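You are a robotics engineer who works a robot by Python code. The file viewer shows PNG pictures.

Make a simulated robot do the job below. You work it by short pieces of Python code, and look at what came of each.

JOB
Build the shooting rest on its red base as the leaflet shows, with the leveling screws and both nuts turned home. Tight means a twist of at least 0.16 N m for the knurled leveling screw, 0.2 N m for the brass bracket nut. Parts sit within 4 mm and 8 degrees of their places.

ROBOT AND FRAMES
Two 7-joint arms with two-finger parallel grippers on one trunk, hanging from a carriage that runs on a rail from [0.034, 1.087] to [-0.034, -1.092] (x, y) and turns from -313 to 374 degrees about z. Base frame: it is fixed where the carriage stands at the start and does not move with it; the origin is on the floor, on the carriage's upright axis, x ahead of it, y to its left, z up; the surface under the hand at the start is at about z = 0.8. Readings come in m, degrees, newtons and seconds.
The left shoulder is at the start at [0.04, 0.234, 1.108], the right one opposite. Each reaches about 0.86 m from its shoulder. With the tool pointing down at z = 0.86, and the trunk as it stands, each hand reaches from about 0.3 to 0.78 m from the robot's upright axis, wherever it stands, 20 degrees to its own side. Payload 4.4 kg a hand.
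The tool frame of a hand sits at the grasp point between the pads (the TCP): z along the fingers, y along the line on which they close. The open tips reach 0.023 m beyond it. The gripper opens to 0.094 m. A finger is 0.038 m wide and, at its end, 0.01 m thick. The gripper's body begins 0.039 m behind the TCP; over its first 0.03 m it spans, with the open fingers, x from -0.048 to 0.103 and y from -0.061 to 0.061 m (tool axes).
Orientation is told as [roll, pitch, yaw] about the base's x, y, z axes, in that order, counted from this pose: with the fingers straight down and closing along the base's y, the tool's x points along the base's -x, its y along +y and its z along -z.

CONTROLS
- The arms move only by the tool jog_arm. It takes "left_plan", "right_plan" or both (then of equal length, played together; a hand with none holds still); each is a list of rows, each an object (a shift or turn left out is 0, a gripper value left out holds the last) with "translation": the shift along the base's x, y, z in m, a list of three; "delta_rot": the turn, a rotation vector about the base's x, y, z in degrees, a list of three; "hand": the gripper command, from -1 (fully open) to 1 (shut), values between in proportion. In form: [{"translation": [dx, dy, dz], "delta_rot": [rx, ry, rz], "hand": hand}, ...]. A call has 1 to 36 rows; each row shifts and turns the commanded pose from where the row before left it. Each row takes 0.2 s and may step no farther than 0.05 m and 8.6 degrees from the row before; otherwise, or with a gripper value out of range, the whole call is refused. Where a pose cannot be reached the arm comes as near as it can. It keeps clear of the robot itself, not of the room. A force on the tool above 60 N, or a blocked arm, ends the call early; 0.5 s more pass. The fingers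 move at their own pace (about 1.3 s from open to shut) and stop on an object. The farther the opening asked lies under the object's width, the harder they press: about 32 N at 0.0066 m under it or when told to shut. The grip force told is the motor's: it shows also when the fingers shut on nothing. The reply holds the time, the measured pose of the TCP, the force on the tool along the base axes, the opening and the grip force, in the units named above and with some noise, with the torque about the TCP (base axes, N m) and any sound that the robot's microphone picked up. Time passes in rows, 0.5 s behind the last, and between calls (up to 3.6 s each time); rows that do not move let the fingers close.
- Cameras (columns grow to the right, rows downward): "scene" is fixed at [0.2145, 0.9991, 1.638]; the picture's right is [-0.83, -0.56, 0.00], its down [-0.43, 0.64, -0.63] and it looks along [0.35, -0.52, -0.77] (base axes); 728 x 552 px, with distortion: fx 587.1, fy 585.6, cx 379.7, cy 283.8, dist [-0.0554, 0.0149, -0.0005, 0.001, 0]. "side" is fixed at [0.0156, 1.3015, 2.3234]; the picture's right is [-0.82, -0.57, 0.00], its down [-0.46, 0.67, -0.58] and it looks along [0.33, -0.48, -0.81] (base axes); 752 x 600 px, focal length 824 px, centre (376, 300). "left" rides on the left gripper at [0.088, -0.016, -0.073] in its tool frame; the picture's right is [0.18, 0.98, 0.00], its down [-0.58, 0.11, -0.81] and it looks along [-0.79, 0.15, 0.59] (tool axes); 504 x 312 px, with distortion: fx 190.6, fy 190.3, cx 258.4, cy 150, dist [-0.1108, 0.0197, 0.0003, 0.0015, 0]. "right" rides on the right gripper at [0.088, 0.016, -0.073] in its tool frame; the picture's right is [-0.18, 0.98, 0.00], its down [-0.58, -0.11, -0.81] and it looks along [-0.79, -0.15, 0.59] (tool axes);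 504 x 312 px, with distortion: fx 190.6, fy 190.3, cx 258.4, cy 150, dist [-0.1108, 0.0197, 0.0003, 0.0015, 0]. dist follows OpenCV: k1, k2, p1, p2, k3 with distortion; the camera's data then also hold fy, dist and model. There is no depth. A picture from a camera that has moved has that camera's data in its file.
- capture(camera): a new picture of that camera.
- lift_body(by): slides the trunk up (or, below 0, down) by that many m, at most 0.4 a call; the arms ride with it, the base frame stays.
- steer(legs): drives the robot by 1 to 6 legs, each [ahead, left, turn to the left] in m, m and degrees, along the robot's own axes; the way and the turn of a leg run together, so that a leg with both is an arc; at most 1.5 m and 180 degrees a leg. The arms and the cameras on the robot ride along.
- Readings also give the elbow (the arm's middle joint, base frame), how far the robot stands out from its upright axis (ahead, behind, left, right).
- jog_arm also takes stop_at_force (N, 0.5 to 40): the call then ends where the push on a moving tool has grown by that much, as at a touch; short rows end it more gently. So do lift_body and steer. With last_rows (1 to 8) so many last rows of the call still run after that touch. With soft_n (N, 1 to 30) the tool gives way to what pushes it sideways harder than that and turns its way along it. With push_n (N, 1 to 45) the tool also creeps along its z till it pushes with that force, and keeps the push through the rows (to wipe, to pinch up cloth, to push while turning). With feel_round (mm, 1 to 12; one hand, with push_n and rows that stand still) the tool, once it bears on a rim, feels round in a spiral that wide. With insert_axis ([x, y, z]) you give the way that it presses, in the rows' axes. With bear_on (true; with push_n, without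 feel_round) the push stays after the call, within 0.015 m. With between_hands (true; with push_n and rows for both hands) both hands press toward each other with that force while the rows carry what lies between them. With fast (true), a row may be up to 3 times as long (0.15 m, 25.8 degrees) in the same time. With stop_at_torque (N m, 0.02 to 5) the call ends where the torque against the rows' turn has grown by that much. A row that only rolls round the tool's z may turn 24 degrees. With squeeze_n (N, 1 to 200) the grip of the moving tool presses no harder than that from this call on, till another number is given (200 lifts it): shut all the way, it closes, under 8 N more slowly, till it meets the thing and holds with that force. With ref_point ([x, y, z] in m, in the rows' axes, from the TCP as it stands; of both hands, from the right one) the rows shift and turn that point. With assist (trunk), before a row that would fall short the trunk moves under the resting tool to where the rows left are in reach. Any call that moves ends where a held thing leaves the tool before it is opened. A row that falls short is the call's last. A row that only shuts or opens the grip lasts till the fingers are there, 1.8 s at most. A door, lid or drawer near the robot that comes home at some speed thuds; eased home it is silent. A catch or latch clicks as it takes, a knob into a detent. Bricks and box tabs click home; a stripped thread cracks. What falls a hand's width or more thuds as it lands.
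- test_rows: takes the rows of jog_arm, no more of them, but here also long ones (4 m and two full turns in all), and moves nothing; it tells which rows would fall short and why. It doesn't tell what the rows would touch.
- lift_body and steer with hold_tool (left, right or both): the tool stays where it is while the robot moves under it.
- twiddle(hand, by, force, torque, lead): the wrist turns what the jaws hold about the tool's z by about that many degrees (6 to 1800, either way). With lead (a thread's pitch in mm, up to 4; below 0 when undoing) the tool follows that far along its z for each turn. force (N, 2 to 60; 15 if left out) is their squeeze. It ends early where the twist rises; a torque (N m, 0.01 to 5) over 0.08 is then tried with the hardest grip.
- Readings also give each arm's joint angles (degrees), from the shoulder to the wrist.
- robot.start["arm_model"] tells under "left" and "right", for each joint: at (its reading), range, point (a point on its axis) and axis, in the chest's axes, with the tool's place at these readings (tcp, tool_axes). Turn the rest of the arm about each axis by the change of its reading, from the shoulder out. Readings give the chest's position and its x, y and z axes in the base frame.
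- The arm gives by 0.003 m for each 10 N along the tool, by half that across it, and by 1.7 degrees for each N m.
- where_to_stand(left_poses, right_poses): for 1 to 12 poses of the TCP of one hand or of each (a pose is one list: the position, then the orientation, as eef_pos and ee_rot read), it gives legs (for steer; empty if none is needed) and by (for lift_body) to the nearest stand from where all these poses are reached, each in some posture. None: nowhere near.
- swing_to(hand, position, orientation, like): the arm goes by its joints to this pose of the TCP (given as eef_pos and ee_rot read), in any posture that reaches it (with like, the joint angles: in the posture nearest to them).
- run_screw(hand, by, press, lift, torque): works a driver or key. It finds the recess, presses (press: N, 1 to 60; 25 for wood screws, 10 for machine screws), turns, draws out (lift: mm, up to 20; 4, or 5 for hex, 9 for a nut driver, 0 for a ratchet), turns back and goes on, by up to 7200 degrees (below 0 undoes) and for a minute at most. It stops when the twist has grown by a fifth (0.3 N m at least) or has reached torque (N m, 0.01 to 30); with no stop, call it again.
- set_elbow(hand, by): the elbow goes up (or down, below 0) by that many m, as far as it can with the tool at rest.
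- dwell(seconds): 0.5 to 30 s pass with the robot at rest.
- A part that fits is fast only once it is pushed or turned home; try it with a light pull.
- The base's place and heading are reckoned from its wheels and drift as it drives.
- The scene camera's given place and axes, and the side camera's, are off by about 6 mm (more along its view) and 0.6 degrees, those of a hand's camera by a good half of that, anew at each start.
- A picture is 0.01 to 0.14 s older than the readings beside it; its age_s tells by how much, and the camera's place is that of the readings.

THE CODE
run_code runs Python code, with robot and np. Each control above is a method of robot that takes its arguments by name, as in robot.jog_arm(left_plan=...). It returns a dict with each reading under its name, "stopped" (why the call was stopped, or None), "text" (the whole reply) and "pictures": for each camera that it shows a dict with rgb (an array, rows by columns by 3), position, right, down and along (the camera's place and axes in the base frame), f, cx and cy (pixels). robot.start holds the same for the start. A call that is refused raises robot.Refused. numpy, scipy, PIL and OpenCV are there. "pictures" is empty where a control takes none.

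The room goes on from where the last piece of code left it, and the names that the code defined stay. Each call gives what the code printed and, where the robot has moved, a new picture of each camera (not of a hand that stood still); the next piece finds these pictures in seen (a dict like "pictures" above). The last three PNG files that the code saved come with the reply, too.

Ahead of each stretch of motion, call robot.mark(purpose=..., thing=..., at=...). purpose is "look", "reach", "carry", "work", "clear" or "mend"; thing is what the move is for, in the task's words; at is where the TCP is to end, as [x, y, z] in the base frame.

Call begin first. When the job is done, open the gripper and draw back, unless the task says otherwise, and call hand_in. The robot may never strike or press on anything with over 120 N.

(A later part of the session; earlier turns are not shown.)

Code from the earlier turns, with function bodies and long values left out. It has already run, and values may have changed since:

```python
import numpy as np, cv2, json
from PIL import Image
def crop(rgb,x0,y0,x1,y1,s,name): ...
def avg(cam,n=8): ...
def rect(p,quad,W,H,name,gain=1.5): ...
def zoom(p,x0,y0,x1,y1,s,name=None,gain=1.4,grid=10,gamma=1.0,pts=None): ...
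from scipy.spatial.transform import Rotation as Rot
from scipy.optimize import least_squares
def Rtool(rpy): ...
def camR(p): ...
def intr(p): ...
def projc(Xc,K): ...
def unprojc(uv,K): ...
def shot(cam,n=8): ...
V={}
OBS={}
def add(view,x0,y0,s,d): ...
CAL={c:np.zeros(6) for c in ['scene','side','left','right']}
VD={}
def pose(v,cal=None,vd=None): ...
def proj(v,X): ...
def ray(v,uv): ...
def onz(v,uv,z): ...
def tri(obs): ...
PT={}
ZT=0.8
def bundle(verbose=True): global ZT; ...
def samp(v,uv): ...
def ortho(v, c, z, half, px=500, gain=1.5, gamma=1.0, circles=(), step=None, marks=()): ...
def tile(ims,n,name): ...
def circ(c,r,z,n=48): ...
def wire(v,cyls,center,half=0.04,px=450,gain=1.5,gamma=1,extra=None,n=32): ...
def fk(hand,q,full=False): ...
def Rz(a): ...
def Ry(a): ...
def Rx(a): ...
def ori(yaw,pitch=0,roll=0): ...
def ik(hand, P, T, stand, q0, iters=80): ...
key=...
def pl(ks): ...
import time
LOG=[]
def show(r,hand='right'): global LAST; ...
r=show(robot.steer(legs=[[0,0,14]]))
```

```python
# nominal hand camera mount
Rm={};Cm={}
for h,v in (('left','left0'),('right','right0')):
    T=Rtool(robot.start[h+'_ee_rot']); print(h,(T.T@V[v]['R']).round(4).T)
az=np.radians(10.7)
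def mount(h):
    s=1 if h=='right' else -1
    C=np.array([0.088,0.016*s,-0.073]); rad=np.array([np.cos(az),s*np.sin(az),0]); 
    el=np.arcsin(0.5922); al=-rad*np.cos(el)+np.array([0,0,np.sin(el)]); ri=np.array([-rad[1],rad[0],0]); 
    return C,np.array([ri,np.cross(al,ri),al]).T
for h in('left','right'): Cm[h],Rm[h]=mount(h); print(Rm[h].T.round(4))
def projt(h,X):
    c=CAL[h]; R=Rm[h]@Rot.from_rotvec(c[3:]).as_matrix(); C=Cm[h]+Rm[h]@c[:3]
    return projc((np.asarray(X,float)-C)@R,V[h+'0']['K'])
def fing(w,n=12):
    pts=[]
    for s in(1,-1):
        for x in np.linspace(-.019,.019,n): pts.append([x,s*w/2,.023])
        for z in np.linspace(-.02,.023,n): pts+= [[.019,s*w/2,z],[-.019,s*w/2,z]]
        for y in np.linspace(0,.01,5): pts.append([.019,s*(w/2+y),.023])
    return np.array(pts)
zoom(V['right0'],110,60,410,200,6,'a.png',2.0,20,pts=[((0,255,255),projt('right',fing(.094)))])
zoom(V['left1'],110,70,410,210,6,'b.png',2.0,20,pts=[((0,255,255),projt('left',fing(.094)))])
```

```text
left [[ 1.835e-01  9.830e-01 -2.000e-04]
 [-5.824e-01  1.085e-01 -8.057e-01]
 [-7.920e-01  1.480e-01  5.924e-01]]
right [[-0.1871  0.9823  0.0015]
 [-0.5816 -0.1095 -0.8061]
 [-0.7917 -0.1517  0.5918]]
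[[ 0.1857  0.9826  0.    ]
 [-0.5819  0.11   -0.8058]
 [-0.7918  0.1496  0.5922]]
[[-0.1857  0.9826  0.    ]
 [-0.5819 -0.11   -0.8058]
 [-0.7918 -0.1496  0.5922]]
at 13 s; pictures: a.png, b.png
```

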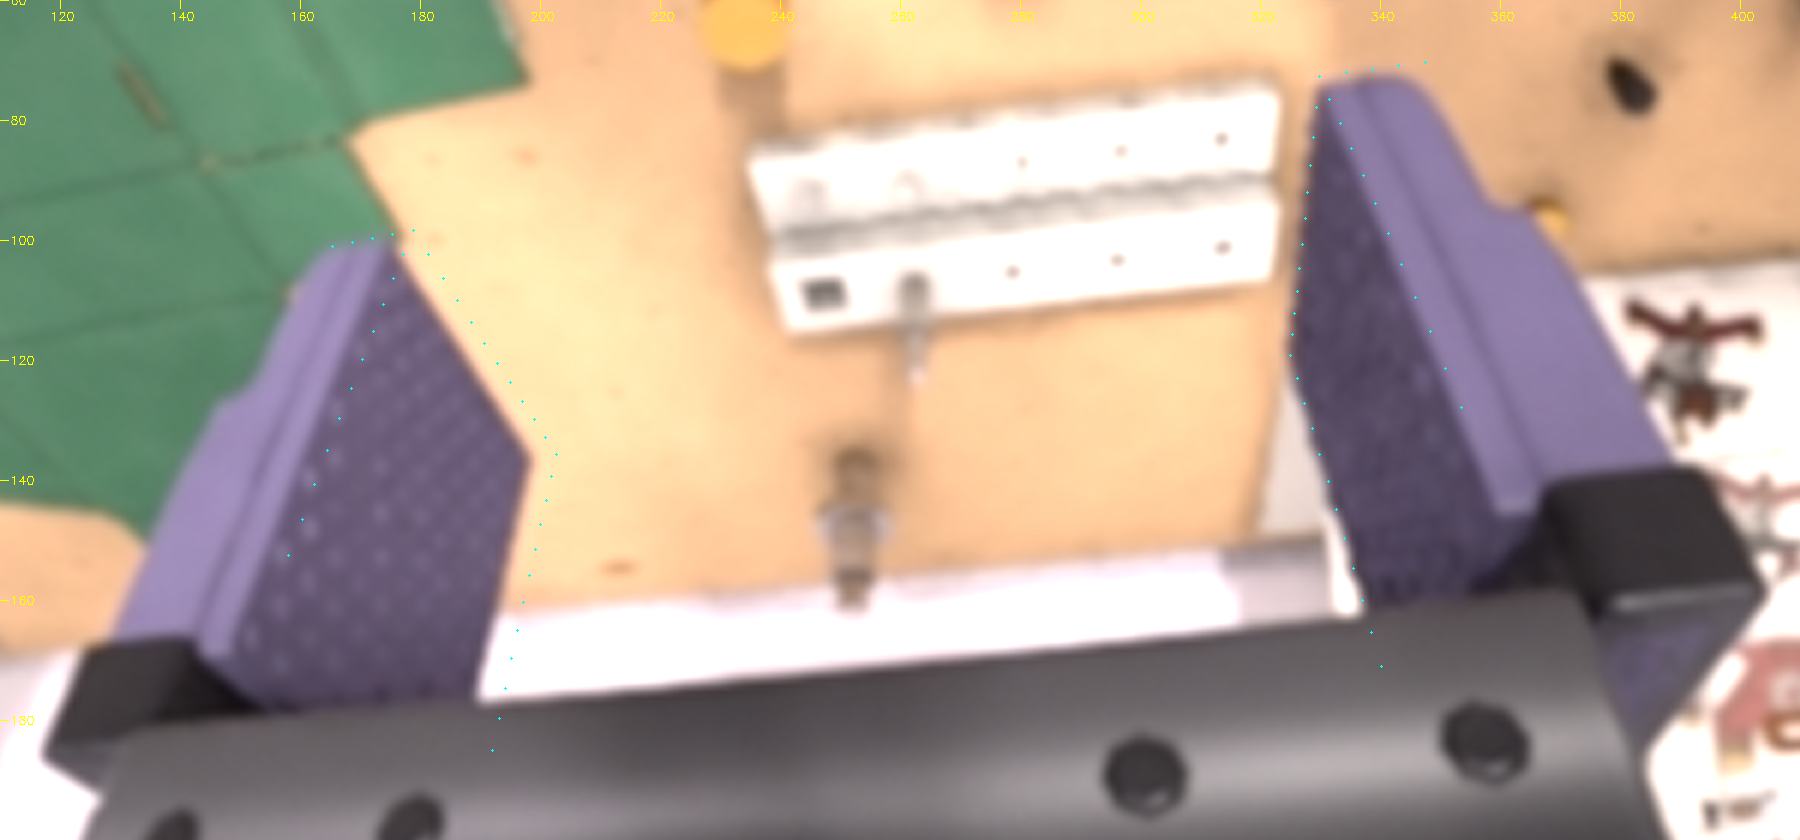

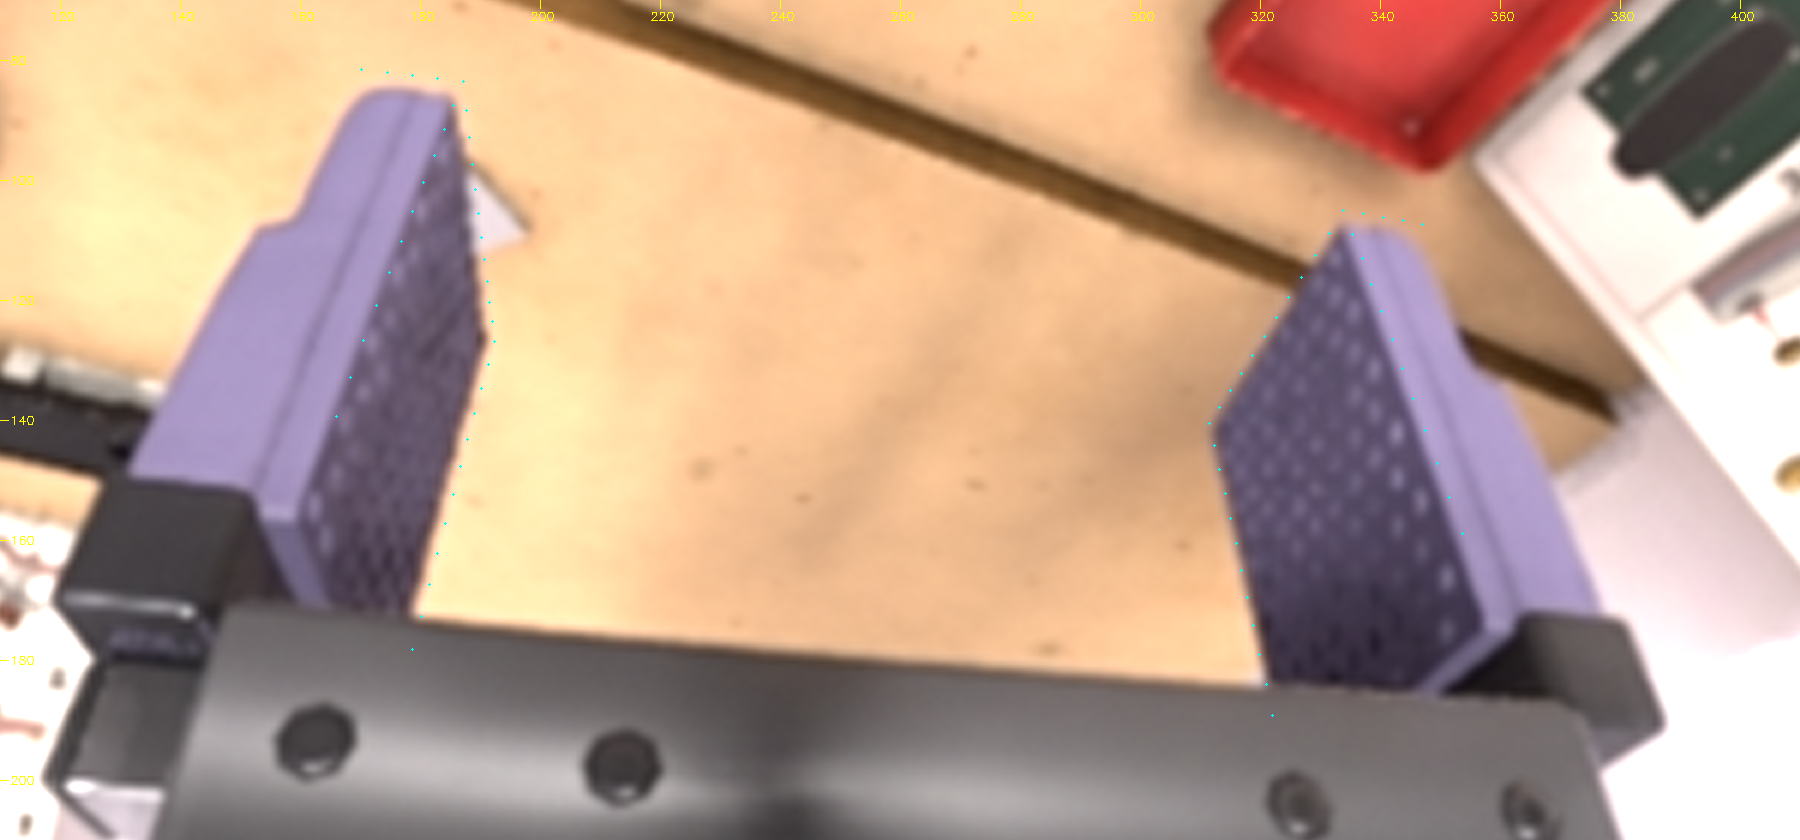

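```python
STAND=2
SO={0:np.zeros(3),1:np.zeros(3),2:np.zeros(3)}   # reported->world: rotation about robot axis + shift
SC={0:np.zeros(3),1:np.array([.0145,.483,0]),2:np.array([.0145,.483,0])}
def settool(name,eef,rot,stand,w=None):
    q=V[name]; h=q['cam']; T1=q['R']@Rm[h].T; T2=Rtool(rot)
    q['tR']=Rot.from_matrix(np.array([T1,T2])).mean().as_matrix()
    q['tp']=0.5*(q['C']-T1@Cm[h]+np.array(eef)); q['stand']=stand; q['w']=w
settool('left0',robot.start['left_eef_pos'],robot.start['left_ee_rot'],0); settool('right0',robot.start['right_eef_pos'],robot.start['right_ee_rot'],0)
settool('left1',[0.2503,0.9137,1.0895],[-0.1,0.1,12.4],1); settool('right1',[0.5083,0.097,1.1512],[0,-.2,0],1)
settool('left2',LAST['left_eef_pos'],LAST['left_ee_rot'],2); settool('right2',LAST['right_eef_pos'],LAST['right_ee_rot'],2)
def toolw(v,so=None,vd=None):
    q=V[v]; s=q['stand']; so=SO[s] if so is None else so; vd=VD.get(v,np.zeros(6)) if vd is None else vd
    Z=Rz(np.degrees(so[2])); P=Z@(q['tp']-SC[s])+SC[s]+[so[0],so[1],0]+vd[:3]
    return P,Rot.from_rotvec(vd[3:]).as_matrix()@Z@q['tR']
def pose(v,cal=None,so=None,vd=None):
    q=V[v]; h=q['cam']; c=CAL[h] if cal is None else cal
    if h in('left','right'):
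        P,T=toolw(v,so,vd); Rn=T@Rm[h]; Cn=P+T@Cm[h]
    else: Rn=q['R'];Cn=q['C']
    return Cn+Rn@c[:3],Rn@Rot.from_rotvec(c[3:]).as_matrix()
def w2r(P):
    so=SO[STAND]; return Rz(-np.degrees(so[2]))@(np.array(P,float)-SC[STAND]-[so[0],so[1],0])+SC[STAND]
def r2w(P):
    so=SO[STAND]; return Rz(np.degrees(so[2]))@(np.array(P,float)-SC[STAND])+SC[STAND]+[so[0],so[1],0]
FOBS=[]
for h,y0,L in (('right',60,[(-1,1,1,393,238),(-1,-1,1,533,460),(1,1,1,1319,88),(1,-1,1,1291,362),(-1,1,0,225,657),(1,1,0,1502,512)]),('left',70,[(-1,1,1,453,96),(-1,-1,1,487,343),(-1,1,0,295,519),(1,1,1,1343,228),(1,-1,1,1212,425),(1,1,0,1486,635)])):
    for sy,sx,tip,X,Y in L: FOBS.append((h,sy,sx,tip,np.array([110+X/6,y0+Y/6])))
FD=np.array([.019,.047,.023,-.023])
GROUPS=[('legF','legR','legL'),('h1','h2','h3','rsq'),('l1','l2','l3'),('S1','S2','S3'),('w1','w2','wc'),('br1','br2'),('psq','ptab'),('washA','washB'),('H1','H2','H3'),('nutA','nutB'),('studR','studL')]
SIG={k:0.7 for k in['c1','c2','c3','c4','posttop','rodtop','H1','H2','H3','studR','studL','cup','t6','S1','S2','S3','ring','wc']}
from scipy.sparse import lil_matrix
ZOBS=[]
def bundle(verbose=(),thr=0.8):
    global ZT,FD
    cnt={}
    for v,k in OBS: cnt[k]=cnt.get(k,0)+1
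    names=sorted(k for k in cnt if cnt[k]>=2); ni={n:i for i,n in enumerate(names)}
    X0=np.array([PT[n] if n in PT else tri([(v,uv) for (v,k),uv in OBS.items() if k==n]) for n in names])
    cams=list(CAL); views=sorted({v for v,k in OBS if k in ni}); hv=[v for v in views if V[v]['cam'] in('left','right')]; sts=[s for s in SO if s>0]
    vo={v:([ni[k] for (vv,k) in OBS if vv==v and k in ni],np.array([uv for (vv,k),uv in OBS.items() if vv==v and k in ni]),np.array([SIG.get(k,0.3) for (vv,k) in OBS if vv==v and k in ni])) for v in views}
    o1=29;o2=o1+3*len(sts);o3=o2+6*len(hv)
    def res(x,show=False):
        cal={c:x[6*i:6*i+6] for i,c in enumerate(cams)}; zt=x[24]; fd=x[25:29]; so={s:x[o1+3*i:o1+3*i+3] for i,s in enumerate(sts)}; so[0]=np.zeros(3)
        vd={v:x[o2+6*i:o2+6*i+6] for i,v in enumerate(hv)}; X=x[o3:].reshape(-1,3); r=[]
        for v in views:
            C,R=pose(v,cal[V[v]['cam']],so.get(V[v].get('stand')),vd.get(v)); idx,uv,sg=vo[v]
            e=projc((X[idx]-C)@R,V[v]['K'])-uv; r.append((e/sg[:,None]).ravel())
            if show:
                for i,ee in zip(idx,e):
                    if np.abs(ee).max()>thr: print('  res',v,names[i],ee.round(2))
        for h in('left','right'):
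            c=cal[h]; R=Rm[h]@Rot.from_rotvec(c[3:]).as_matrix(); C=Cm[h]+Rm[h]@c[:3]
            F=[f for f in FOBS if f[0]==h]; Xf=np.array([[f[2]*fd[0],f[1]*fd[1],fd[2] if f[3] else fd[3]] for f in F])
            e=projc((Xf-C)@R,V[h+'0']['K'])-np.array([f[4] for f in F]); r.append(e.ravel()/0.5)
        r.append((fd-[.019,.047,.023,-.023])/[.001,.001,.0006,.003])
        for c in cams:
            s=1 if c in('scene','side') else .55
            r+=[cal[c][:3]/(0.004*s),cal[c][3:]/np.radians(.4*s)]
        for s in sts: r.append((so[s]-so[s-1])/[.002,.004,np.radians(.3)])
        for v in hv: r.append(vd[v]/([.0005]*3+[np.radians(.08)]*3))
        t=[(zt-z)/sg for z,sg in ZOBS]
        for i,n in enumerate(names):
            if n[0]=='t' and n[1:].isdigit(): t.append((X[i,2]-zt)/0.0002)
            if n[0]=='c' and n[1:].isdigit(): t.append((X[i,2]-zt-0.001)/0.001)
        for g in GROUPS:
            for a,b in zip(g,g[1:]): t.append((X[ni[a],2]-X[ni[b],2])/0.0003)
        r.append(np.array(t)); return np.concatenate(r)
    x0=np.concatenate([CAL[c] for c in cams]+[[ZT],FD]+[SO[s] for s in sts]+[VD.get(v,np.zeros(6)) for v in hv]+[X0.ravel()])
    s=least_squares(res,x0,loss='soft_l1',x_scale=0.001,max_nfev=25,diff_step=None); res(s.x,True); x=s.x
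    for i,c in enumerate(cams): CAL[c]=x[6*i:6*i+6]; print(c,(CAL[c][:3]*1e3).round(1),np.degrees(CAL[c][3:]).round(2),end='; ')
    ZT=x[24]; FD=x[25:29]; print('\nZT %.4f cost %.1f n %d'%(ZT,s.cost,len(s.fun)),'FD',FD.round(4))
    for i,k in enumerate(sts): SO[k]=x[o1+3*i:o1+3*i+3]; print('stand',k,(SO[k][:2]*1e3).round(1),np.degrees(SO[k][2]).round(2),end='; ')
    for i,v in enumerate(hv): VD[v]=x[o2+6*i:o2+6*i+6]
    print('\nlast view d',hv[-1],(VD[hv[-1]][:3]*1e3).round(1))
    for n,X in zip(names,x[o3:].reshape(-1,3)):
        PT[n]=X
        if n in verbose: print(n,X.round(4),'h=%.1f'%((X[2]-ZT)*1e3))
from scipy.ndimage import gaussian_filter
def blob(v,uv,rad=2.5,pol=-1,it=4,sig=1.0):
    g=V[v]['f32'].mean(2); u0=np.array(uv,float); n=int(rad*3+6)
    x0=int(round(u0[0]))-n;y0=int(round(u0[1]))-n
    if x0<0 or y0<0 or x0+2*n+1>g.shape[1] or y0+2*n+1>g.shape[0]:
        g=np.pad(g,n+2,mode='edge'); p=g[y0+n+2:y0+3*n+3,x0+n+2:x0+3*n+3]
    else: p=g[y0:y0+2*n+1,x0:x0+2*n+1]
    d=pol*(gaussian_filter(p,sig)-gaussian_filter(p,sig*1.8))
    D=cv2.resize(d,None,fx=10,fy=10,interpolation=cv2.INTER_CUBIC); yy,xx=np.mgrid[:D.shape[0],:D.shape[1]]; U=(xx+.5)/10-.5+x0; W=(yy+.5)/10-.5+y0
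    m=(U-u0[0])**2+(W-u0[1])**2<rad**2; D=np.where(m,D,-1e9); j=np.unravel_index(D.argmax(),D.shape)
    top=D[j]; mm=(D>0.8*top)&((U-U[j])**2+(W-W[j])**2<(2*sig)**2); w=(D-0.8*top)*mm
    if top<=0: return u0,0,9
    out=np.array([(U*w).sum(),(W*w).sum()])/w.sum()
    return out,top,np.linalg.norm(out-u0)
SIZE=dict(h1=.0035,h2=.0035,h3=.0035,l1=.003,l2=.003,l3=.003,legF=.004,legL=.004,legR=.004,w1=.003,w2=.003,br1=.003,br2=.003,nutA=.003,nutB=.003,sleeve=.004,ptab=.004)
def auto(v,names,rad=2.5,minc=1.0,quiet=False):
    got=[]
    C,R=pose(v); K=V[v]['K']; H,W=V[v]['f32'].shape[:2]
    for k in names:
        X=PT[k]; xc=(X-C)@R
        if xc[2]<0.05 or np.hypot(*xc[:2])/xc[2]>1.5: continue
        uv=proj(v,X)
        if not(3<uv[0]<W-4 and 3<uv[1]<H-4): continue
        s=max(0.9,SIZE.get(k,.0015)*K[0]/xc[2]*0.6)
        o,top,d=blob(v,uv,rad,sig=s)
        if top>minc and d<rad*0.8: OBS[(v,k)]=o; got.append('%s(%.1f,%.1f)'%(k,top,d))
    if not quiet: print(v,' '.join(got))
TS=[k for k in PT if k[0]=='t' and k[1:].isdigit() and k!='t6']
HOLES=list(SIZE)
for v in['scene0','side0']: auto(v,[k for (vv,k) in list(OBS) if vv==v and (k in TS or k in HOLES)],1.5)
for v in['left0','right0']: auto(v,[k for (vv,k) in list(OBS) if vv==v and (k in TS or k in HOLES)],1.5,0.5)
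auto('right1',[k for (vv,k) in list(OBS) if vv=='right0' and (k in TS or k in HOLES)],2.5,0.5)
auto('right2',['h1','h2','h3','l1','l2','l3','legF','nutB','t1','t7'],2.5,0.5)
auto('left1',['legL','br1','legF'],2.5,0.5); auto('left2',['br1','br2'],2.5,0.5)
add('right2',0,0,3.5,dict(psq=(1541,268),c1=(388,92),c4=(309,190),c3=(386,349),rsq=(583,274),washB=(921,107)))
t=time.time(); bundle(['level','cup','legF','legL','legR','bsq','S1','S2','S3']); print(time.time()-t)
```

```text
scene0 h1(37.2,0.2) h2(39.2,0.1) h3(38.0,0.1) l1(27.8,0.1) l2(27.2,0.2) l3(26.5,0.0) sleeve(20.4,0.1) w1(18.0,0.1) w2(22.1,0.0) nutA(16.9,0.2) t1(7.5,0.1) t2(7.0,0.1) t3(5.3,0.2) t4(7.3,0.1) t5(4.9,0.1) legF(13.1,0.1) legR(14.7,0.1) legL(14.7,0.1) br1(31.0,0.1) br2(28.5,0.1) ptab(10.5,0.7) t7(11.1,0.1) t8(9.5,0.1) t9(8.6,0.1) t10(10.8,0.2) t11(13.1,0.1) t12(16.3,0.1) t13(6.5,0.1) nutB(25.4,0.1)
side0 h1(44.3,0.1) h2(47.8,0.2) h3(40.6,0.2) l1(33.3,0.1) l2(25.4,0.1) l3(32.2,0.1) sleeve(33.0,0.2) w1(23.2,0.1) t1(9.5,0.1) t2(9.2,0.1) t3(6.8,0.3) t4(7.3,0.0) t5(4.5,0.2) legF(15.9,0.1) legR(18.7,0.2) legL(18.4,0.1) br1(33.8,0.1) br2(34.3,0.1) ptab(14.4,0.9) t7(9.7,0.1) t8(10.2,0.1) t9(8.8,0.1) t10(8.8,0.2) t11(10.6,0.1) t12(17.0,0.0) t13(5.9,0.1) nutB(24.2,0.2)
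left0 w2(15.3,0.4) w1(13.2,0.5) nutA(16.2,0.4) sleeve(11.7,0.6) legR(12.3,0.7) legL(11.2,0.8) legF(6.2,1.0) br2(5.7,0.3)
right0 h1(14.7,0.2) h2(13.1,0.2) h3(13.6,0.3) l1(12.9,0.1) l2(9.3,0.1) l3(8.5,0.2) sleeve(20.1,0.3) w1(17.9,0.2) t1(4.8,0.1) t2(4.9,0.2) legF(8.7,0.8)
right1 h1(12.8,0.4) h2(12.9,0.3) h3(12.1,0.3) l1(9.4,0.4) l2(10.6,0.3) l3(9.5,0.3) sleeve(19.4,0.4) w1(17.6,0.4) t1(4.6,0.2) t2(4.4,0.4) legF(7.8,1.3)
right2 h1(15.9,0.2) h2(19.5,0.5) h3(17.4,0.6) l1(14.8,0.3) l2(14.8,0.5) l3(14.2,0.5) legF(8.4,0.8) nutB(4.4,0.2) t1(5.9,0.8) t7(3.4,0.1)
left1 br1(3.2,1.3) legF(8.2,0.6)
left2 br2(5.2,0.4)
  res left0 cup [-0.38  1.  ]
  res right0 posttop [-0.14  1.3 ]
  res side0 c2 [-0.95  0.72]
scene [1.7 1.5 5.8] [ 0.05  0.3  -0.15]; side [1.8 0.9 0.2] [-0.1   0.1  -0.31]; left [-1.1 -1.9 -1.9] [0.02 0.09 0.43]; right [3.2 2.1 4.3] [-0.    0.17  0.28]; 
ZT 0.7979 cost 33.6 n 485 FD [ 0.0182  0.0473  0.023  -0.0277]
stand 1 [0.3 0.3] -0.0; stand 2 [ 0.1 -0.8] 0.11; 
last view d right2 [0.1 0.1 0. ]
S1 [0.6236 0.0279 0.8415] h=43.6
S2 [0.5916 0.1386 0.8415] h=43.7
S3 [0.4961 0.2124 0.8416] h=43.7
bsq [0.512  0.4329 0.8608] h=62.9
cup [0.4391 0.4316 0.8283] h=30.4
legF [0.637  0.435  0.8283] h=30.4
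legL [0.4473 0.5401 0.8283] h=30.5
legR [0.4508 0.3238 0.8283] h=30.4
level [0.5939 0.2039 0.8145] h=16.6
3.255042552947998
at 13 s; pictures: none, as the robot has not moved
```

```python
from scipy.spatial.transform import Slerp
H='right'
CMD={'P':V['right2']['tp'].copy(),'R':V['right2']['tR'].copy()}   # commanded pose, reported frame
def g2h(w): return float(np.clip(1-w/0.047,-1,1))
def meas(r):
    P=np.array(r[H+'_eef_pos']);T=Rtool(r[H+'_ee_rot'])
    if H in r.get('pictures',{}):
        p=r['pictures'][H]; T1=camR(p)@Rm[H].T; P=0.5*(P+p['position']-T1@Cm[H]); T=Rot.from_matrix(np.array([T,T1])).mean().as_matrix()
    return P,T
def R2r(R): return Rz(-np.degrees(SO[STAND][2]))@R
def R2w(R): return Rz(np.degrees(SO[STAND][2]))@R
def cur(): return r2w(CMD['P']),R2w(CMD['R'])
def plan(wps,v=0.04,w=8.0,blend=0.03,ramp=3,grip=None,grip_at=0,slow_end=0):
    Ps=[CMD['P']];Rs=[CMD['R']]
    for p in wps:
        if isinstance(p,tuple) and len(p)==2: Ps.append(w2r(p[0])); Rs.append(R2r(p[1]))
        else: Ps.append(w2r(p)); Rs.append(Rs[-1])
    n=len(Ps)-1; Ps=np.array(Ps); sl=Slerp(np.arange(n+1),Rot.from_matrix(np.array(Rs)))
    Q=np.c_[Ps,np.arange(n+1)]; pts=[Q[0]]
    L=np.linalg.norm(np.diff(Ps,axis=0),axis=1)+1e-9
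    for i in range(1,n):
        b=blend[i-1] if np.ndim(blend) else blend
        a=Q[i]+(Q[i-1]-Q[i])*min(.5,b/L[i-1]); c=Q[i]+(Q[i+1]-Q[i])*min(.5,b/L[i])
        pts+=list(np.linspace(pts[-1],a,40)[1:])
        for t in np.linspace(0,1,30)[1:]: pts.append((1-t)**2*a+2*t*(1-t)*Q[i]+t*t*c)
    pts+=list(np.linspace(pts[-1],Q[-1],40)[1:]); pts=np.array(pts); pts[:,3]=np.clip(pts[:,3],0,n)
    RR=sl(pts[:,3]); dp=np.linalg.norm(np.diff(pts[:,:3],axis=0),axis=1); da=np.degrees((RR[1:]*RR[:-1].inv()).magnitude())
    s=np.r_[0,np.cumsum(np.maximum(dp/v,da/w)+1e-9)]; S=s[-1]
    N=1
    while True:
        k=np.arange(N)+1; prof=np.minimum(1,np.minimum(k/ramp,(N+1-k)/(ramp+slow_end)))
        if prof.sum()>=S: break
        N+=1
    ss=np.r_[0,np.cumsum(prof)]*S/prof.sum()
    X=np.array([np.interp(ss,s,pts[:,j]) for j in range(4)]).T; RR=sl(np.clip(X[:,3],0,n))
    rows=[]
    for i in range(N):
        row={'translation':(X[i+1,:3]-X[i,:3]).tolist(),'delta_rot':np.degrees((RR[i+1]*RR[i].inv()).as_rotvec()).tolist()}
        if grip is not None and i>=int(grip_at*N): row['hand']=g2h(grip)
        rows.append(row)
    return rows
def apply_rows(rows):
    for row in rows:
        CMD['P']=CMD['P']+np.array(row.get('translation',[0,0,0])); CMD['R']=Rot.from_rotvec(row.get('delta_rot',[0,0,0]),degrees=True).as_matrix()@CMD['R']
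def resync(r): CMD['P'],CMD['R']=meas(r)
def jog(rows,sync=False,**kw):
    r=robot.jog_arm(**{H+'_plan':rows},**kw); apply_rows(rows); show(r,H)
    P,T=meas(r); print('   meas-cmd mm',((P-CMD['P'])*1e3).round(1),'deg',np.degrees(Rot.from_matrix(T@CMD['R'].T).as_rotvec()).round(2),'world',r2w(P).round(4),'tip h %.1f'%((r2w(P)[2]-.023-ZT)*1e3))
    if sync or r['stopped'] or 'push_n' in kw: resync(r)
    return r
def test(rows):
    r=robot.test_rows(**{H+'_plan':rows}); print('test:',len(rows),r['text']); return r
def go(wps,kw={},**pk):
    rows=plan(wps,**pk); assert len(rows)<=36,len(rows); return jog(rows,**kw)
NV=[2]
def look(fixed=False,n=8):
    NV[0]+=1; name=H+str(NV[0]); V[name]=shot(H,n); settool(name,LAST[H+'_eef_pos'],LAST[H+'_ee_rot'],STAND,LAST[H+'_gripper_width'])
    V[name]['cmd']=(CMD['P'].copy(),CMD['R'].copy())
    if fixed:
        V['scene%d'%NV[0]]=shot('scene',4); V['side%d'%NV[0]]=shot('side',4)
    print('view',name); return name
def overview(v,name='a.png',gain=1.5):
    ks=list(PT); X=np.array([PT[k] for k in ks]); C,R=pose(v); xc=(X-C)@R; ok=(xc[:,2]>.03)&(np.hypot(xc[:,0],xc[:,1])<1.7*xc[:,2])
    im=zoom(V[v],0,0,504,190,3.6,None,gain,20,pts=[((0,255,255),proj(v,X[ok]))])
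    for k,uv in zip(np.array(ks)[ok],proj(v,X[ok])): cv2.putText(im,k,(int(uv[0]*3.6)+8,int(uv[1]*3.6)-6),0,0.4,(0,0,255),1)
    Image.fromarray(im).save(name)
L=PT['level']
rows=plan([((L[0],L[1],ZT+.023+.085),ori(0))],grip=0.042)
test(rows)
```

```text
test: 9 every row is in reach
at 13 s; pictures: scene, side
```

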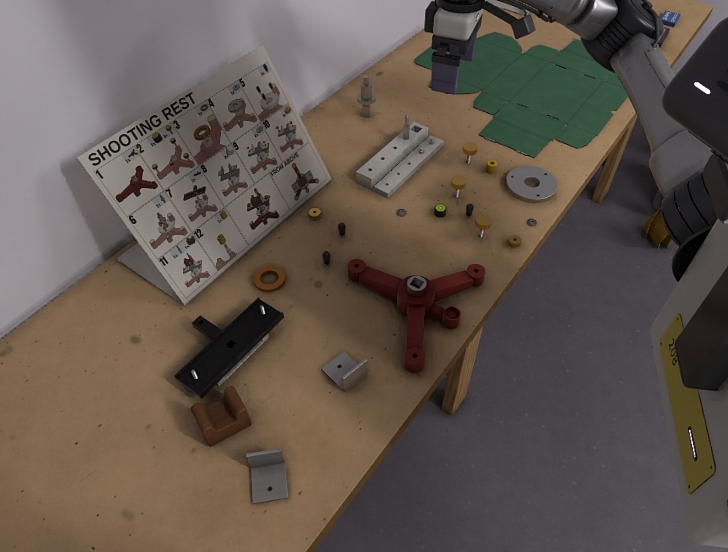

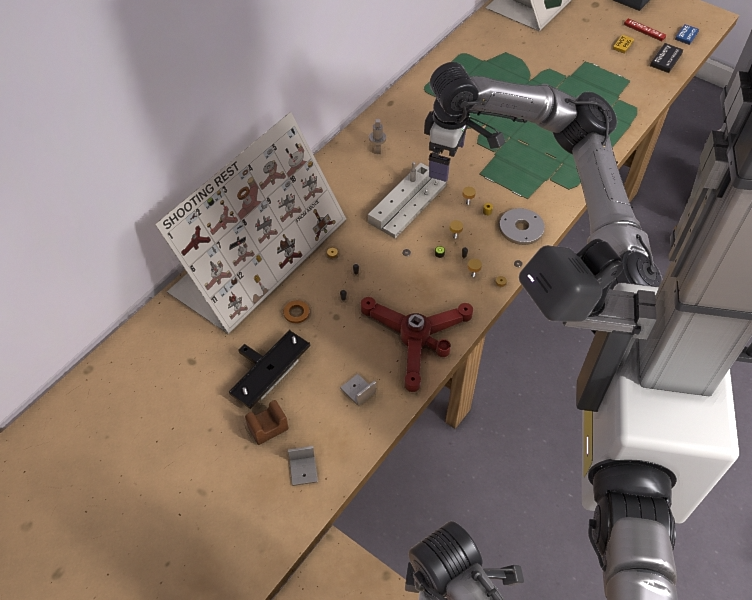

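```python
robot.mark(purpose='reach',thing='bubble level',at=[L[0],L[1],0.83])
r=jog(rows); v=look(True); overview(v)
```

```text
time_s: 15.5 | eef_pos: [0.5932, 0.2037, 0.9038] | ee_rot: [-0.1, 0.0, -0.1] | contact_force: [-0.4, 0.7, -0.1] | moment: [0.03, 0.02, 0.03] | gripper_width: 0.0415 | finger_force: 0.0 | joint angles: [96.5, 87.6, -103.9, 111.2, -92.5, 83.0, -129.9] | right joints allow a turn about the tool's z of: [300.0, -40.0] | robot x, y, heading: [0.013, 0.4878, 26.1] | chest position: [0.0147, 0.4832, 1.1091]
   meas-cmd mm [-0.   0.1 -2.1] deg [-0.1   0.    0.01] world [0.5939 0.204  0.9038] tip h 82.9
view right3
at 16 s; pictures: scene, right, side, a.png
```

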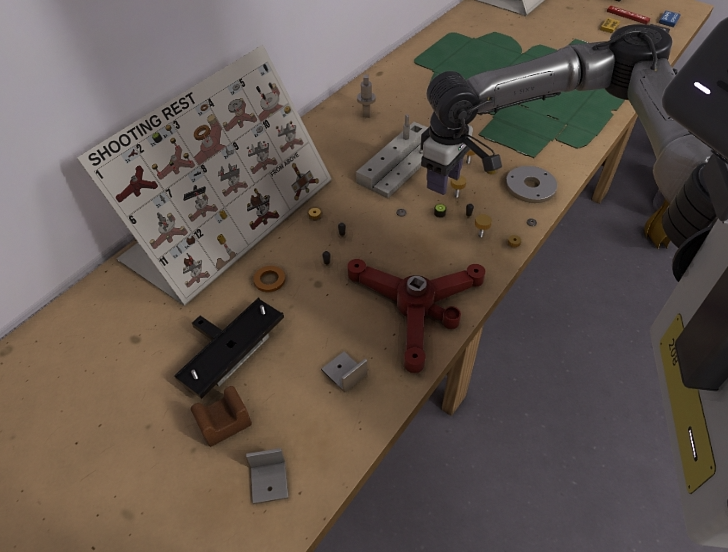

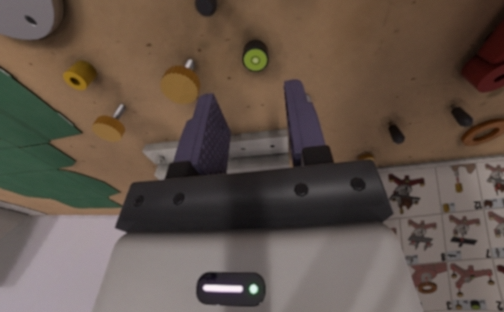

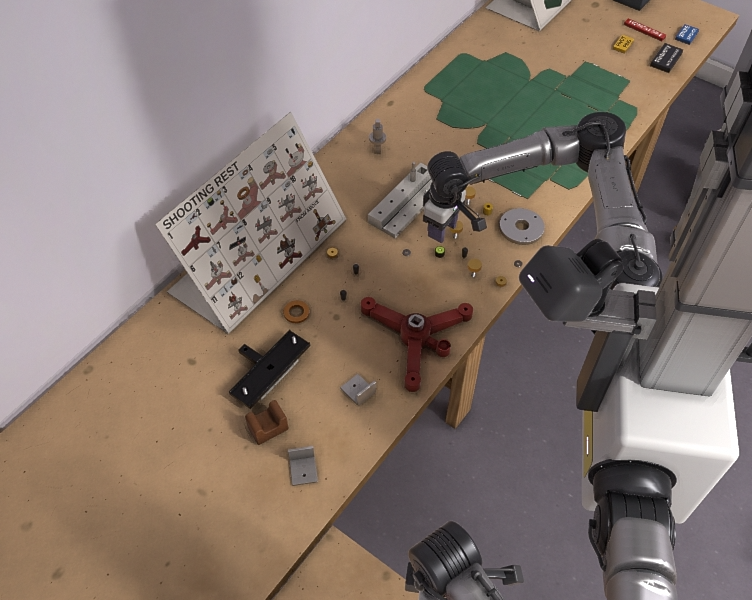

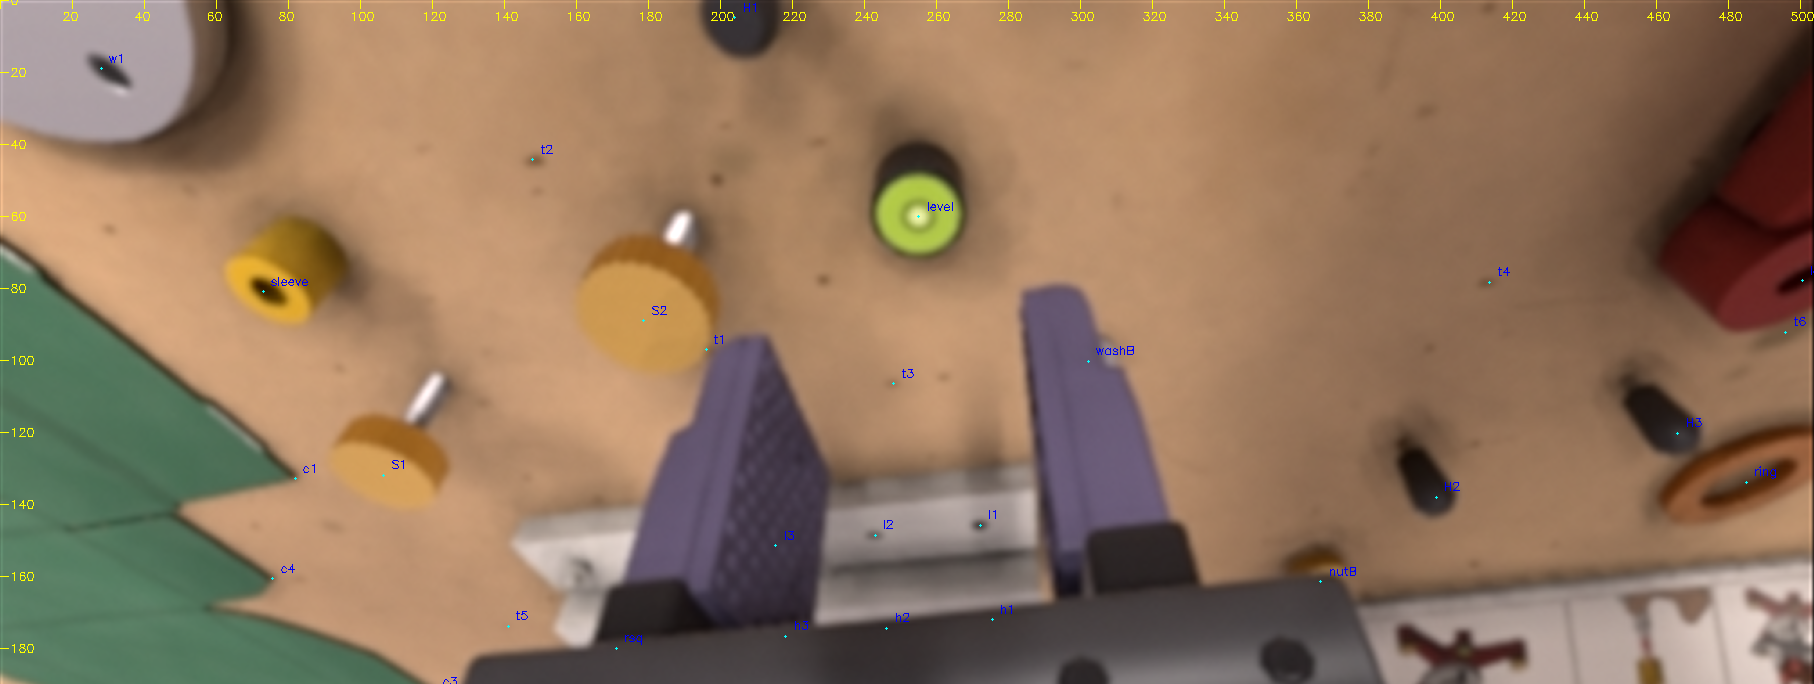

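```python
from scipy.ndimage import maximum_filter
def findspecks(v='scene0',v2='side0'):
    f=V[v]['f32']; g=f.mean(2); d=gaussian_filter(g,1.7)-gaussian_filter(g,.9)
    m=(d==maximum_filter(d,7))&(d>1.8); out=[]
    for y,x in zip(*np.nonzero(m)):
        if not(8<x<720 and 8<y<544): continue
        a=np.linspace(0,2*np.pi,16,endpoint=False); ringp=samp(v,np.c_[x+4*np.cos(a),y+4*np.sin(a)]); ring2=samp(v,np.c_[x+7*np.cos(a),y+7*np.sin(a)])
        mc=ringp.mean(0)
        if ringp.std(0).max()>4.5 or ring2.std(0).max()>8 or not(1.15<mc[0]/mc[1]<1.4 and 1.2<mc[1]/mc[2]<1.6): continue
        o,top,_=blob(v,(x,y),1.5,sig=.9); X=onz(v,o,ZT)
        if not(.4<X[0]<1.0 and -.15<X[1]<.95): continue
        if any(np.linalg.norm(PT[k]-X)<.006 for k in PT if k[0]=='t'): continue
        o2,top2,dd=blob(v2,proj(v2,X),2,sig=.9)
        if top2>1.3 and dd<.7: out.append((X,o,o2,top))
    return out
sp=findspecks(); print(len(sp))
for i,(X,o,o2,top) in enumerate(sp):
    k='t%d'%(20+i); PT[k]=X; OBS[('scene0',k)]=o; OBS[('side0',k)]=o2; TS.append(k)
def unocc(v,ks):
    # drop marks whose surroundings are not bare bench
    out=[]
    C,R=pose(v)
    for k in ks:
        xc=(PT[k]-C)@R
        if xc[2]<.05 or np.hypot(xc[0],xc[1])>1.45*xc[2]: continue
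        uv=proj(v,PT[k]); a=np.linspace(0,2*np.pi,16,endpoint=False); rp=samp(v,uv+5*np.c_[np.cos(a),np.sin(a)]); mc=rp.mean(0)
        if rp.std(0).max()<7 and 1.15<mc[0]/mc[1]<1.45 and 1.15<mc[1]/mc[2]<1.65: out.append(k)
    return out
for vv in['right0','right1','right2','right3','left0']: auto(vv,unocc(vv,TS),2.5,1.3)
auto('right3',['l1','l2'],2.5)
add('right3',0,0,3.6,dict(level=(918,215),c1=(294,479),w1=(108,70),sleeve=(268,292)))
SIG.update(w1=.4,sleeve=.4)
bundle(['level','cup','legF','legL','legR','bsq','S1','S2','S3'])
ims=[wire('right3',[(PT['level'],.012,ZT,ZT+.016)],PT['level']-[0,0,.008],.025,600),wire('right3',[(PT['S2'],.015,ZT+.0325,PT['S2'][2]),(PT['S2'],.004,None,ZT)],PT['S2']-[0,0,.02],.035,600),wire('right3',[(PT['S1'],.015,ZT+.0325,PT['S1'][2]),(PT['S1'],.004,None,ZT)],PT['S1']-[0,0,.02],.045,600)]
cupc=PT['bsq']+(PT['bsq']-PT['legF'])*[1,1,0]*.073/.125
for vv in['scene1','side1','left0']: ims.append(wire(vv,[(cupc,.0155,ZT,ZT+.030),(cupc,.0125,ZT+.022,ZT+.030)],[*cupc[:2],ZT+.02],.028,600,2.5,n=20))
tile(ims,3,'a.png')
```

```text
60
right0 t1(4.8,0.0) t2(4.9,0.1) t3(1.9,0.2) t4(2.6,0.2) t7(2.5,0.7) t21(1.5,1.1) t23(1.6,0.3) t25(3.5,0.3) t27(2.0,0.4) t28(2.1,0.4) t31(1.3,0.2) t34(1.3,0.1) t36(1.9,0.2) t39(1.5,0.3) t44(1.9,0.2)
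right1 t1(4.6,0.0) t2(4.4,0.1) t3(2.0,0.1) t4(2.2,0.2) t7(2.6,0.7) t23(1.4,0.5) t25(3.3,0.4) t27(2.6,0.3) t28(2.2,0.4) t36(1.5,0.3) t44(2.3,0.3)
right2 t1(5.9,0.0) t3(3.1,0.2) t4(2.8,0.2) t7(3.4,0.1) t20(2.0,0.3) t23(2.1,0.4) t25(3.6,0.3) t28(3.2,0.2) t44(2.3,0.2) t67(1.9,0.1) t68(2.7,0.1) t71(1.5,0.1)
right3 t2(8.9,0.8) t3(4.0,0.3) t4(4.5,0.9) t23(2.3,0.5) t25(2.8,0.4) t28(4.0,0.5) t31(2.0,0.9) t32(2.5,0.5) t33(1.8,1.3) t34(1.4,0.7) t36(2.9,1.0)
left0 t11(3.0,0.2) t2(4.1,0.4) t7(2.5,0.3) t25(3.2,0.6) t30(1.7,0.3) t36(1.7,0.4) t37(1.6,0.4) t44(2.0,0.2)
right3 l1(14.0,0.2) l2(7.3,0.4)
  res left0 cup [-0.38  1.03]
  res right0 posttop [-0.15  1.32]
  res side0 c2 [-0.96  0.77]
scene [1.  4.  6.4] [ 0.14  0.32 -0.16]; side [1.2 4.5 0.3] [-0.01  0.11 -0.33]; left [-1.2 -1.7 -1.7] [0.11 0.14 0.45]; right [3.1 2.2 4.4] [0.02 0.21 0.21]; 
ZT 0.7970 cost 56.3 n 905 FD [ 0.0182  0.0472  0.0229 -0.0277]
stand 1 [ 0.2 -0.1] 0.03; stand 2 [-0.1 -0.2] 0.09; 
last view d right3 [-0.2 -0.   0.2]
S1 [0.624  0.0278 0.8407] h=43.7
S2 [0.5919 0.1386 0.8407] h=43.7
S3 [0.4962 0.2126 0.8407] h=43.7
bsq [0.5121 0.4333 0.8598] h=62.7
cup [0.4391 0.432  0.8273] h=30.3
legF [0.637  0.4355 0.8275] h=30.5
legL [0.4473 0.5406 0.8275] h=30.5
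legR [0.4509 0.3241 0.8275] h=30.5
level [0.5939 0.2041 0.8135] h=16.5
at 16 s; pictures: a.png
```

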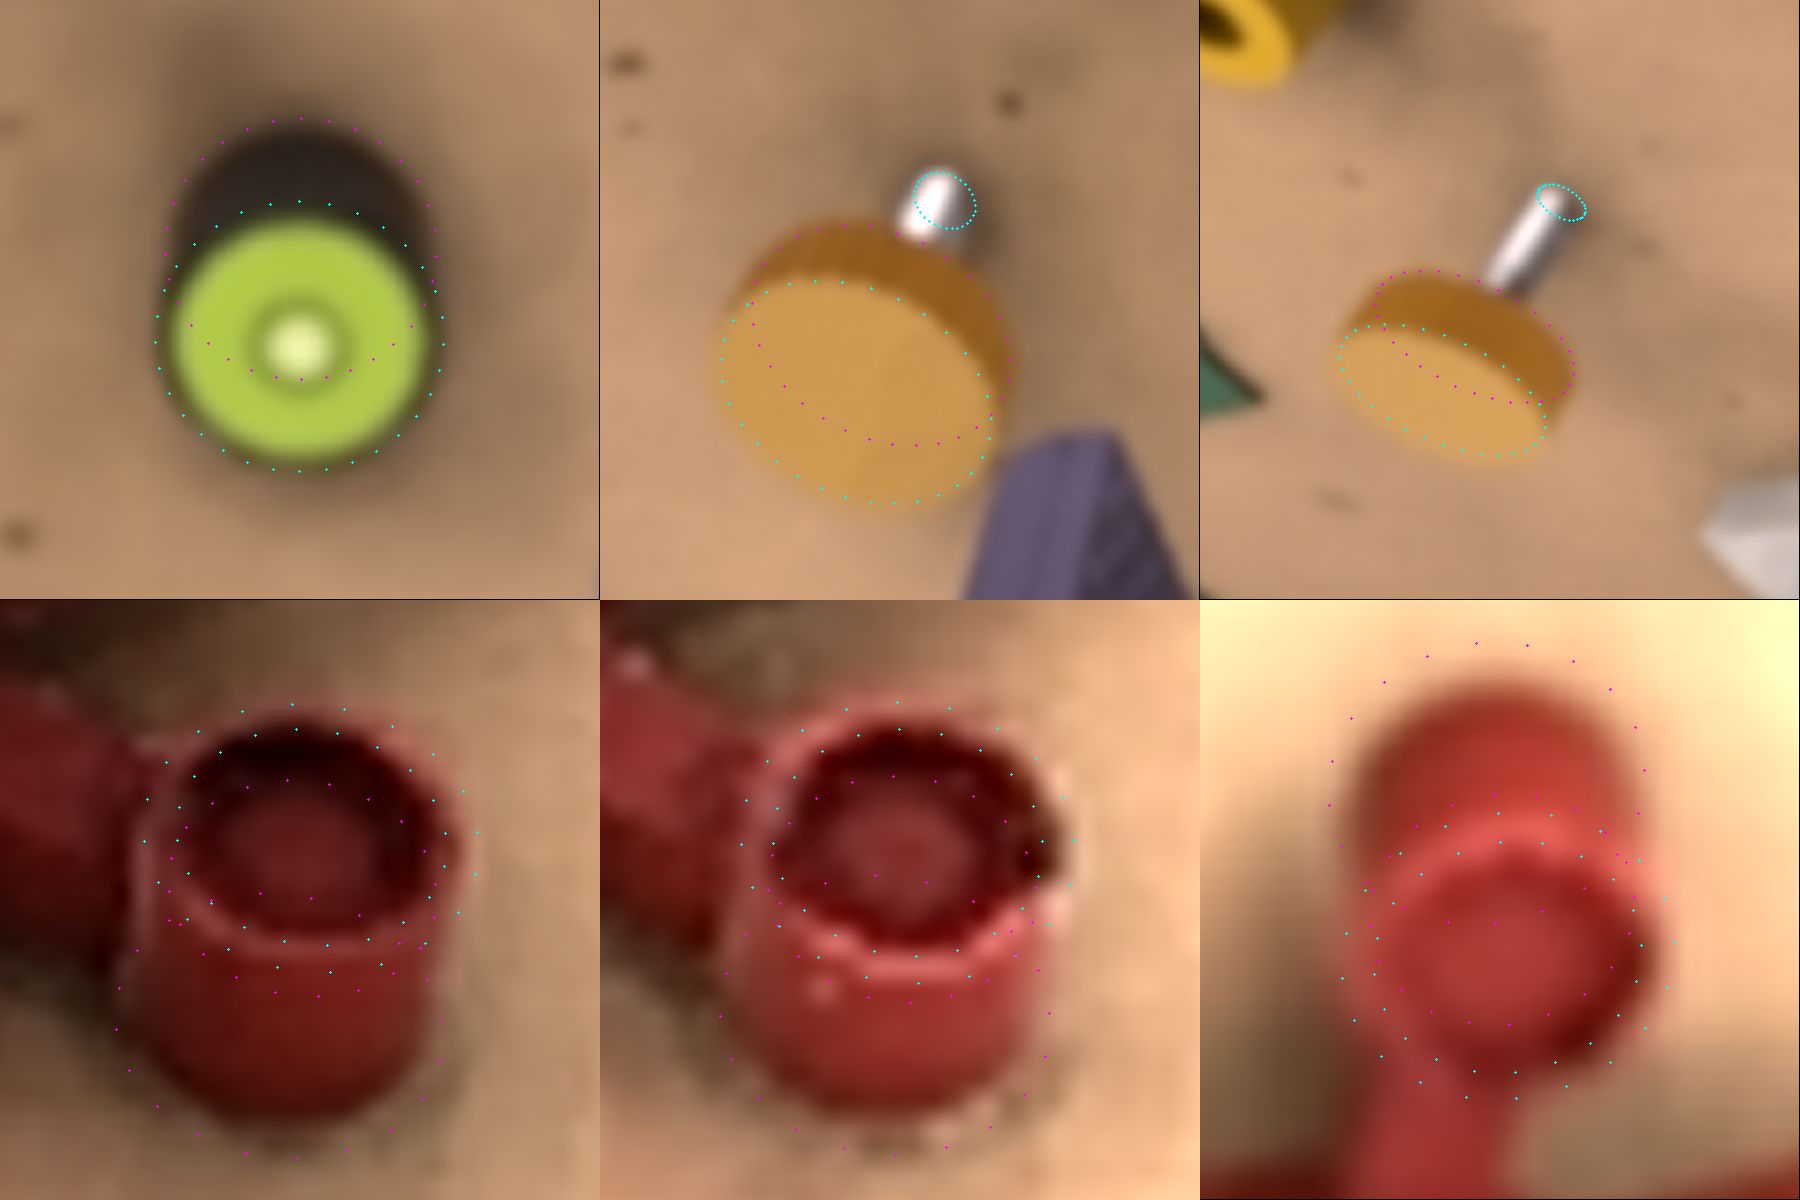

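```python
def trim(k=0.5):
    P,T=meas(LAST); CMD['P']=CMD['P']+k*(P-CMD['P']); CMD['R']=Rot.from_rotvec(k*Rot.from_matrix(T@CMD['R'].T).as_rotvec()).as_matrix()@CMD['R']
def tip(xy,h): return np.array([xy[0],xy[1],ZT+.023+h])
trim(.7)
L=PT['level']
rows=plan([(tip(L,.0098),ori(0))],v=0.025,slow_end=2)+[{'hand':1.0}]
r=jog(rows,squeeze_n=20); v=look(); overview(v)
```

```text
time_s: 18.4 | eef_pos: [0.5931, 0.2026, 0.8309] | ee_rot: [0.0, -0.1, -0.1] | contact_force: [-0.4, 0.6, 0.4] | moment: [0.03, -0.02, -0.01] | gripper_width: 0.0228 | finger_force: 18.7 | joint angles: [88.2, 84.9, -108.2, 108.1, -96.7, 71.1, -129.2] | right joints allow a turn about the tool's z of: [300.0, -40.0] | robot x, y, heading: [0.013, 0.4878, 26.1] | chest position: [0.0145, 0.4836, 1.114]
   meas-cmd mm [-0.4 -0.7  1.1] deg [-0.   -0.1  -0.01] world [0.5935 0.2034 0.8309] tip h 10.9
view right4
at 18 s; pictures: scene, right, side, a.png
```

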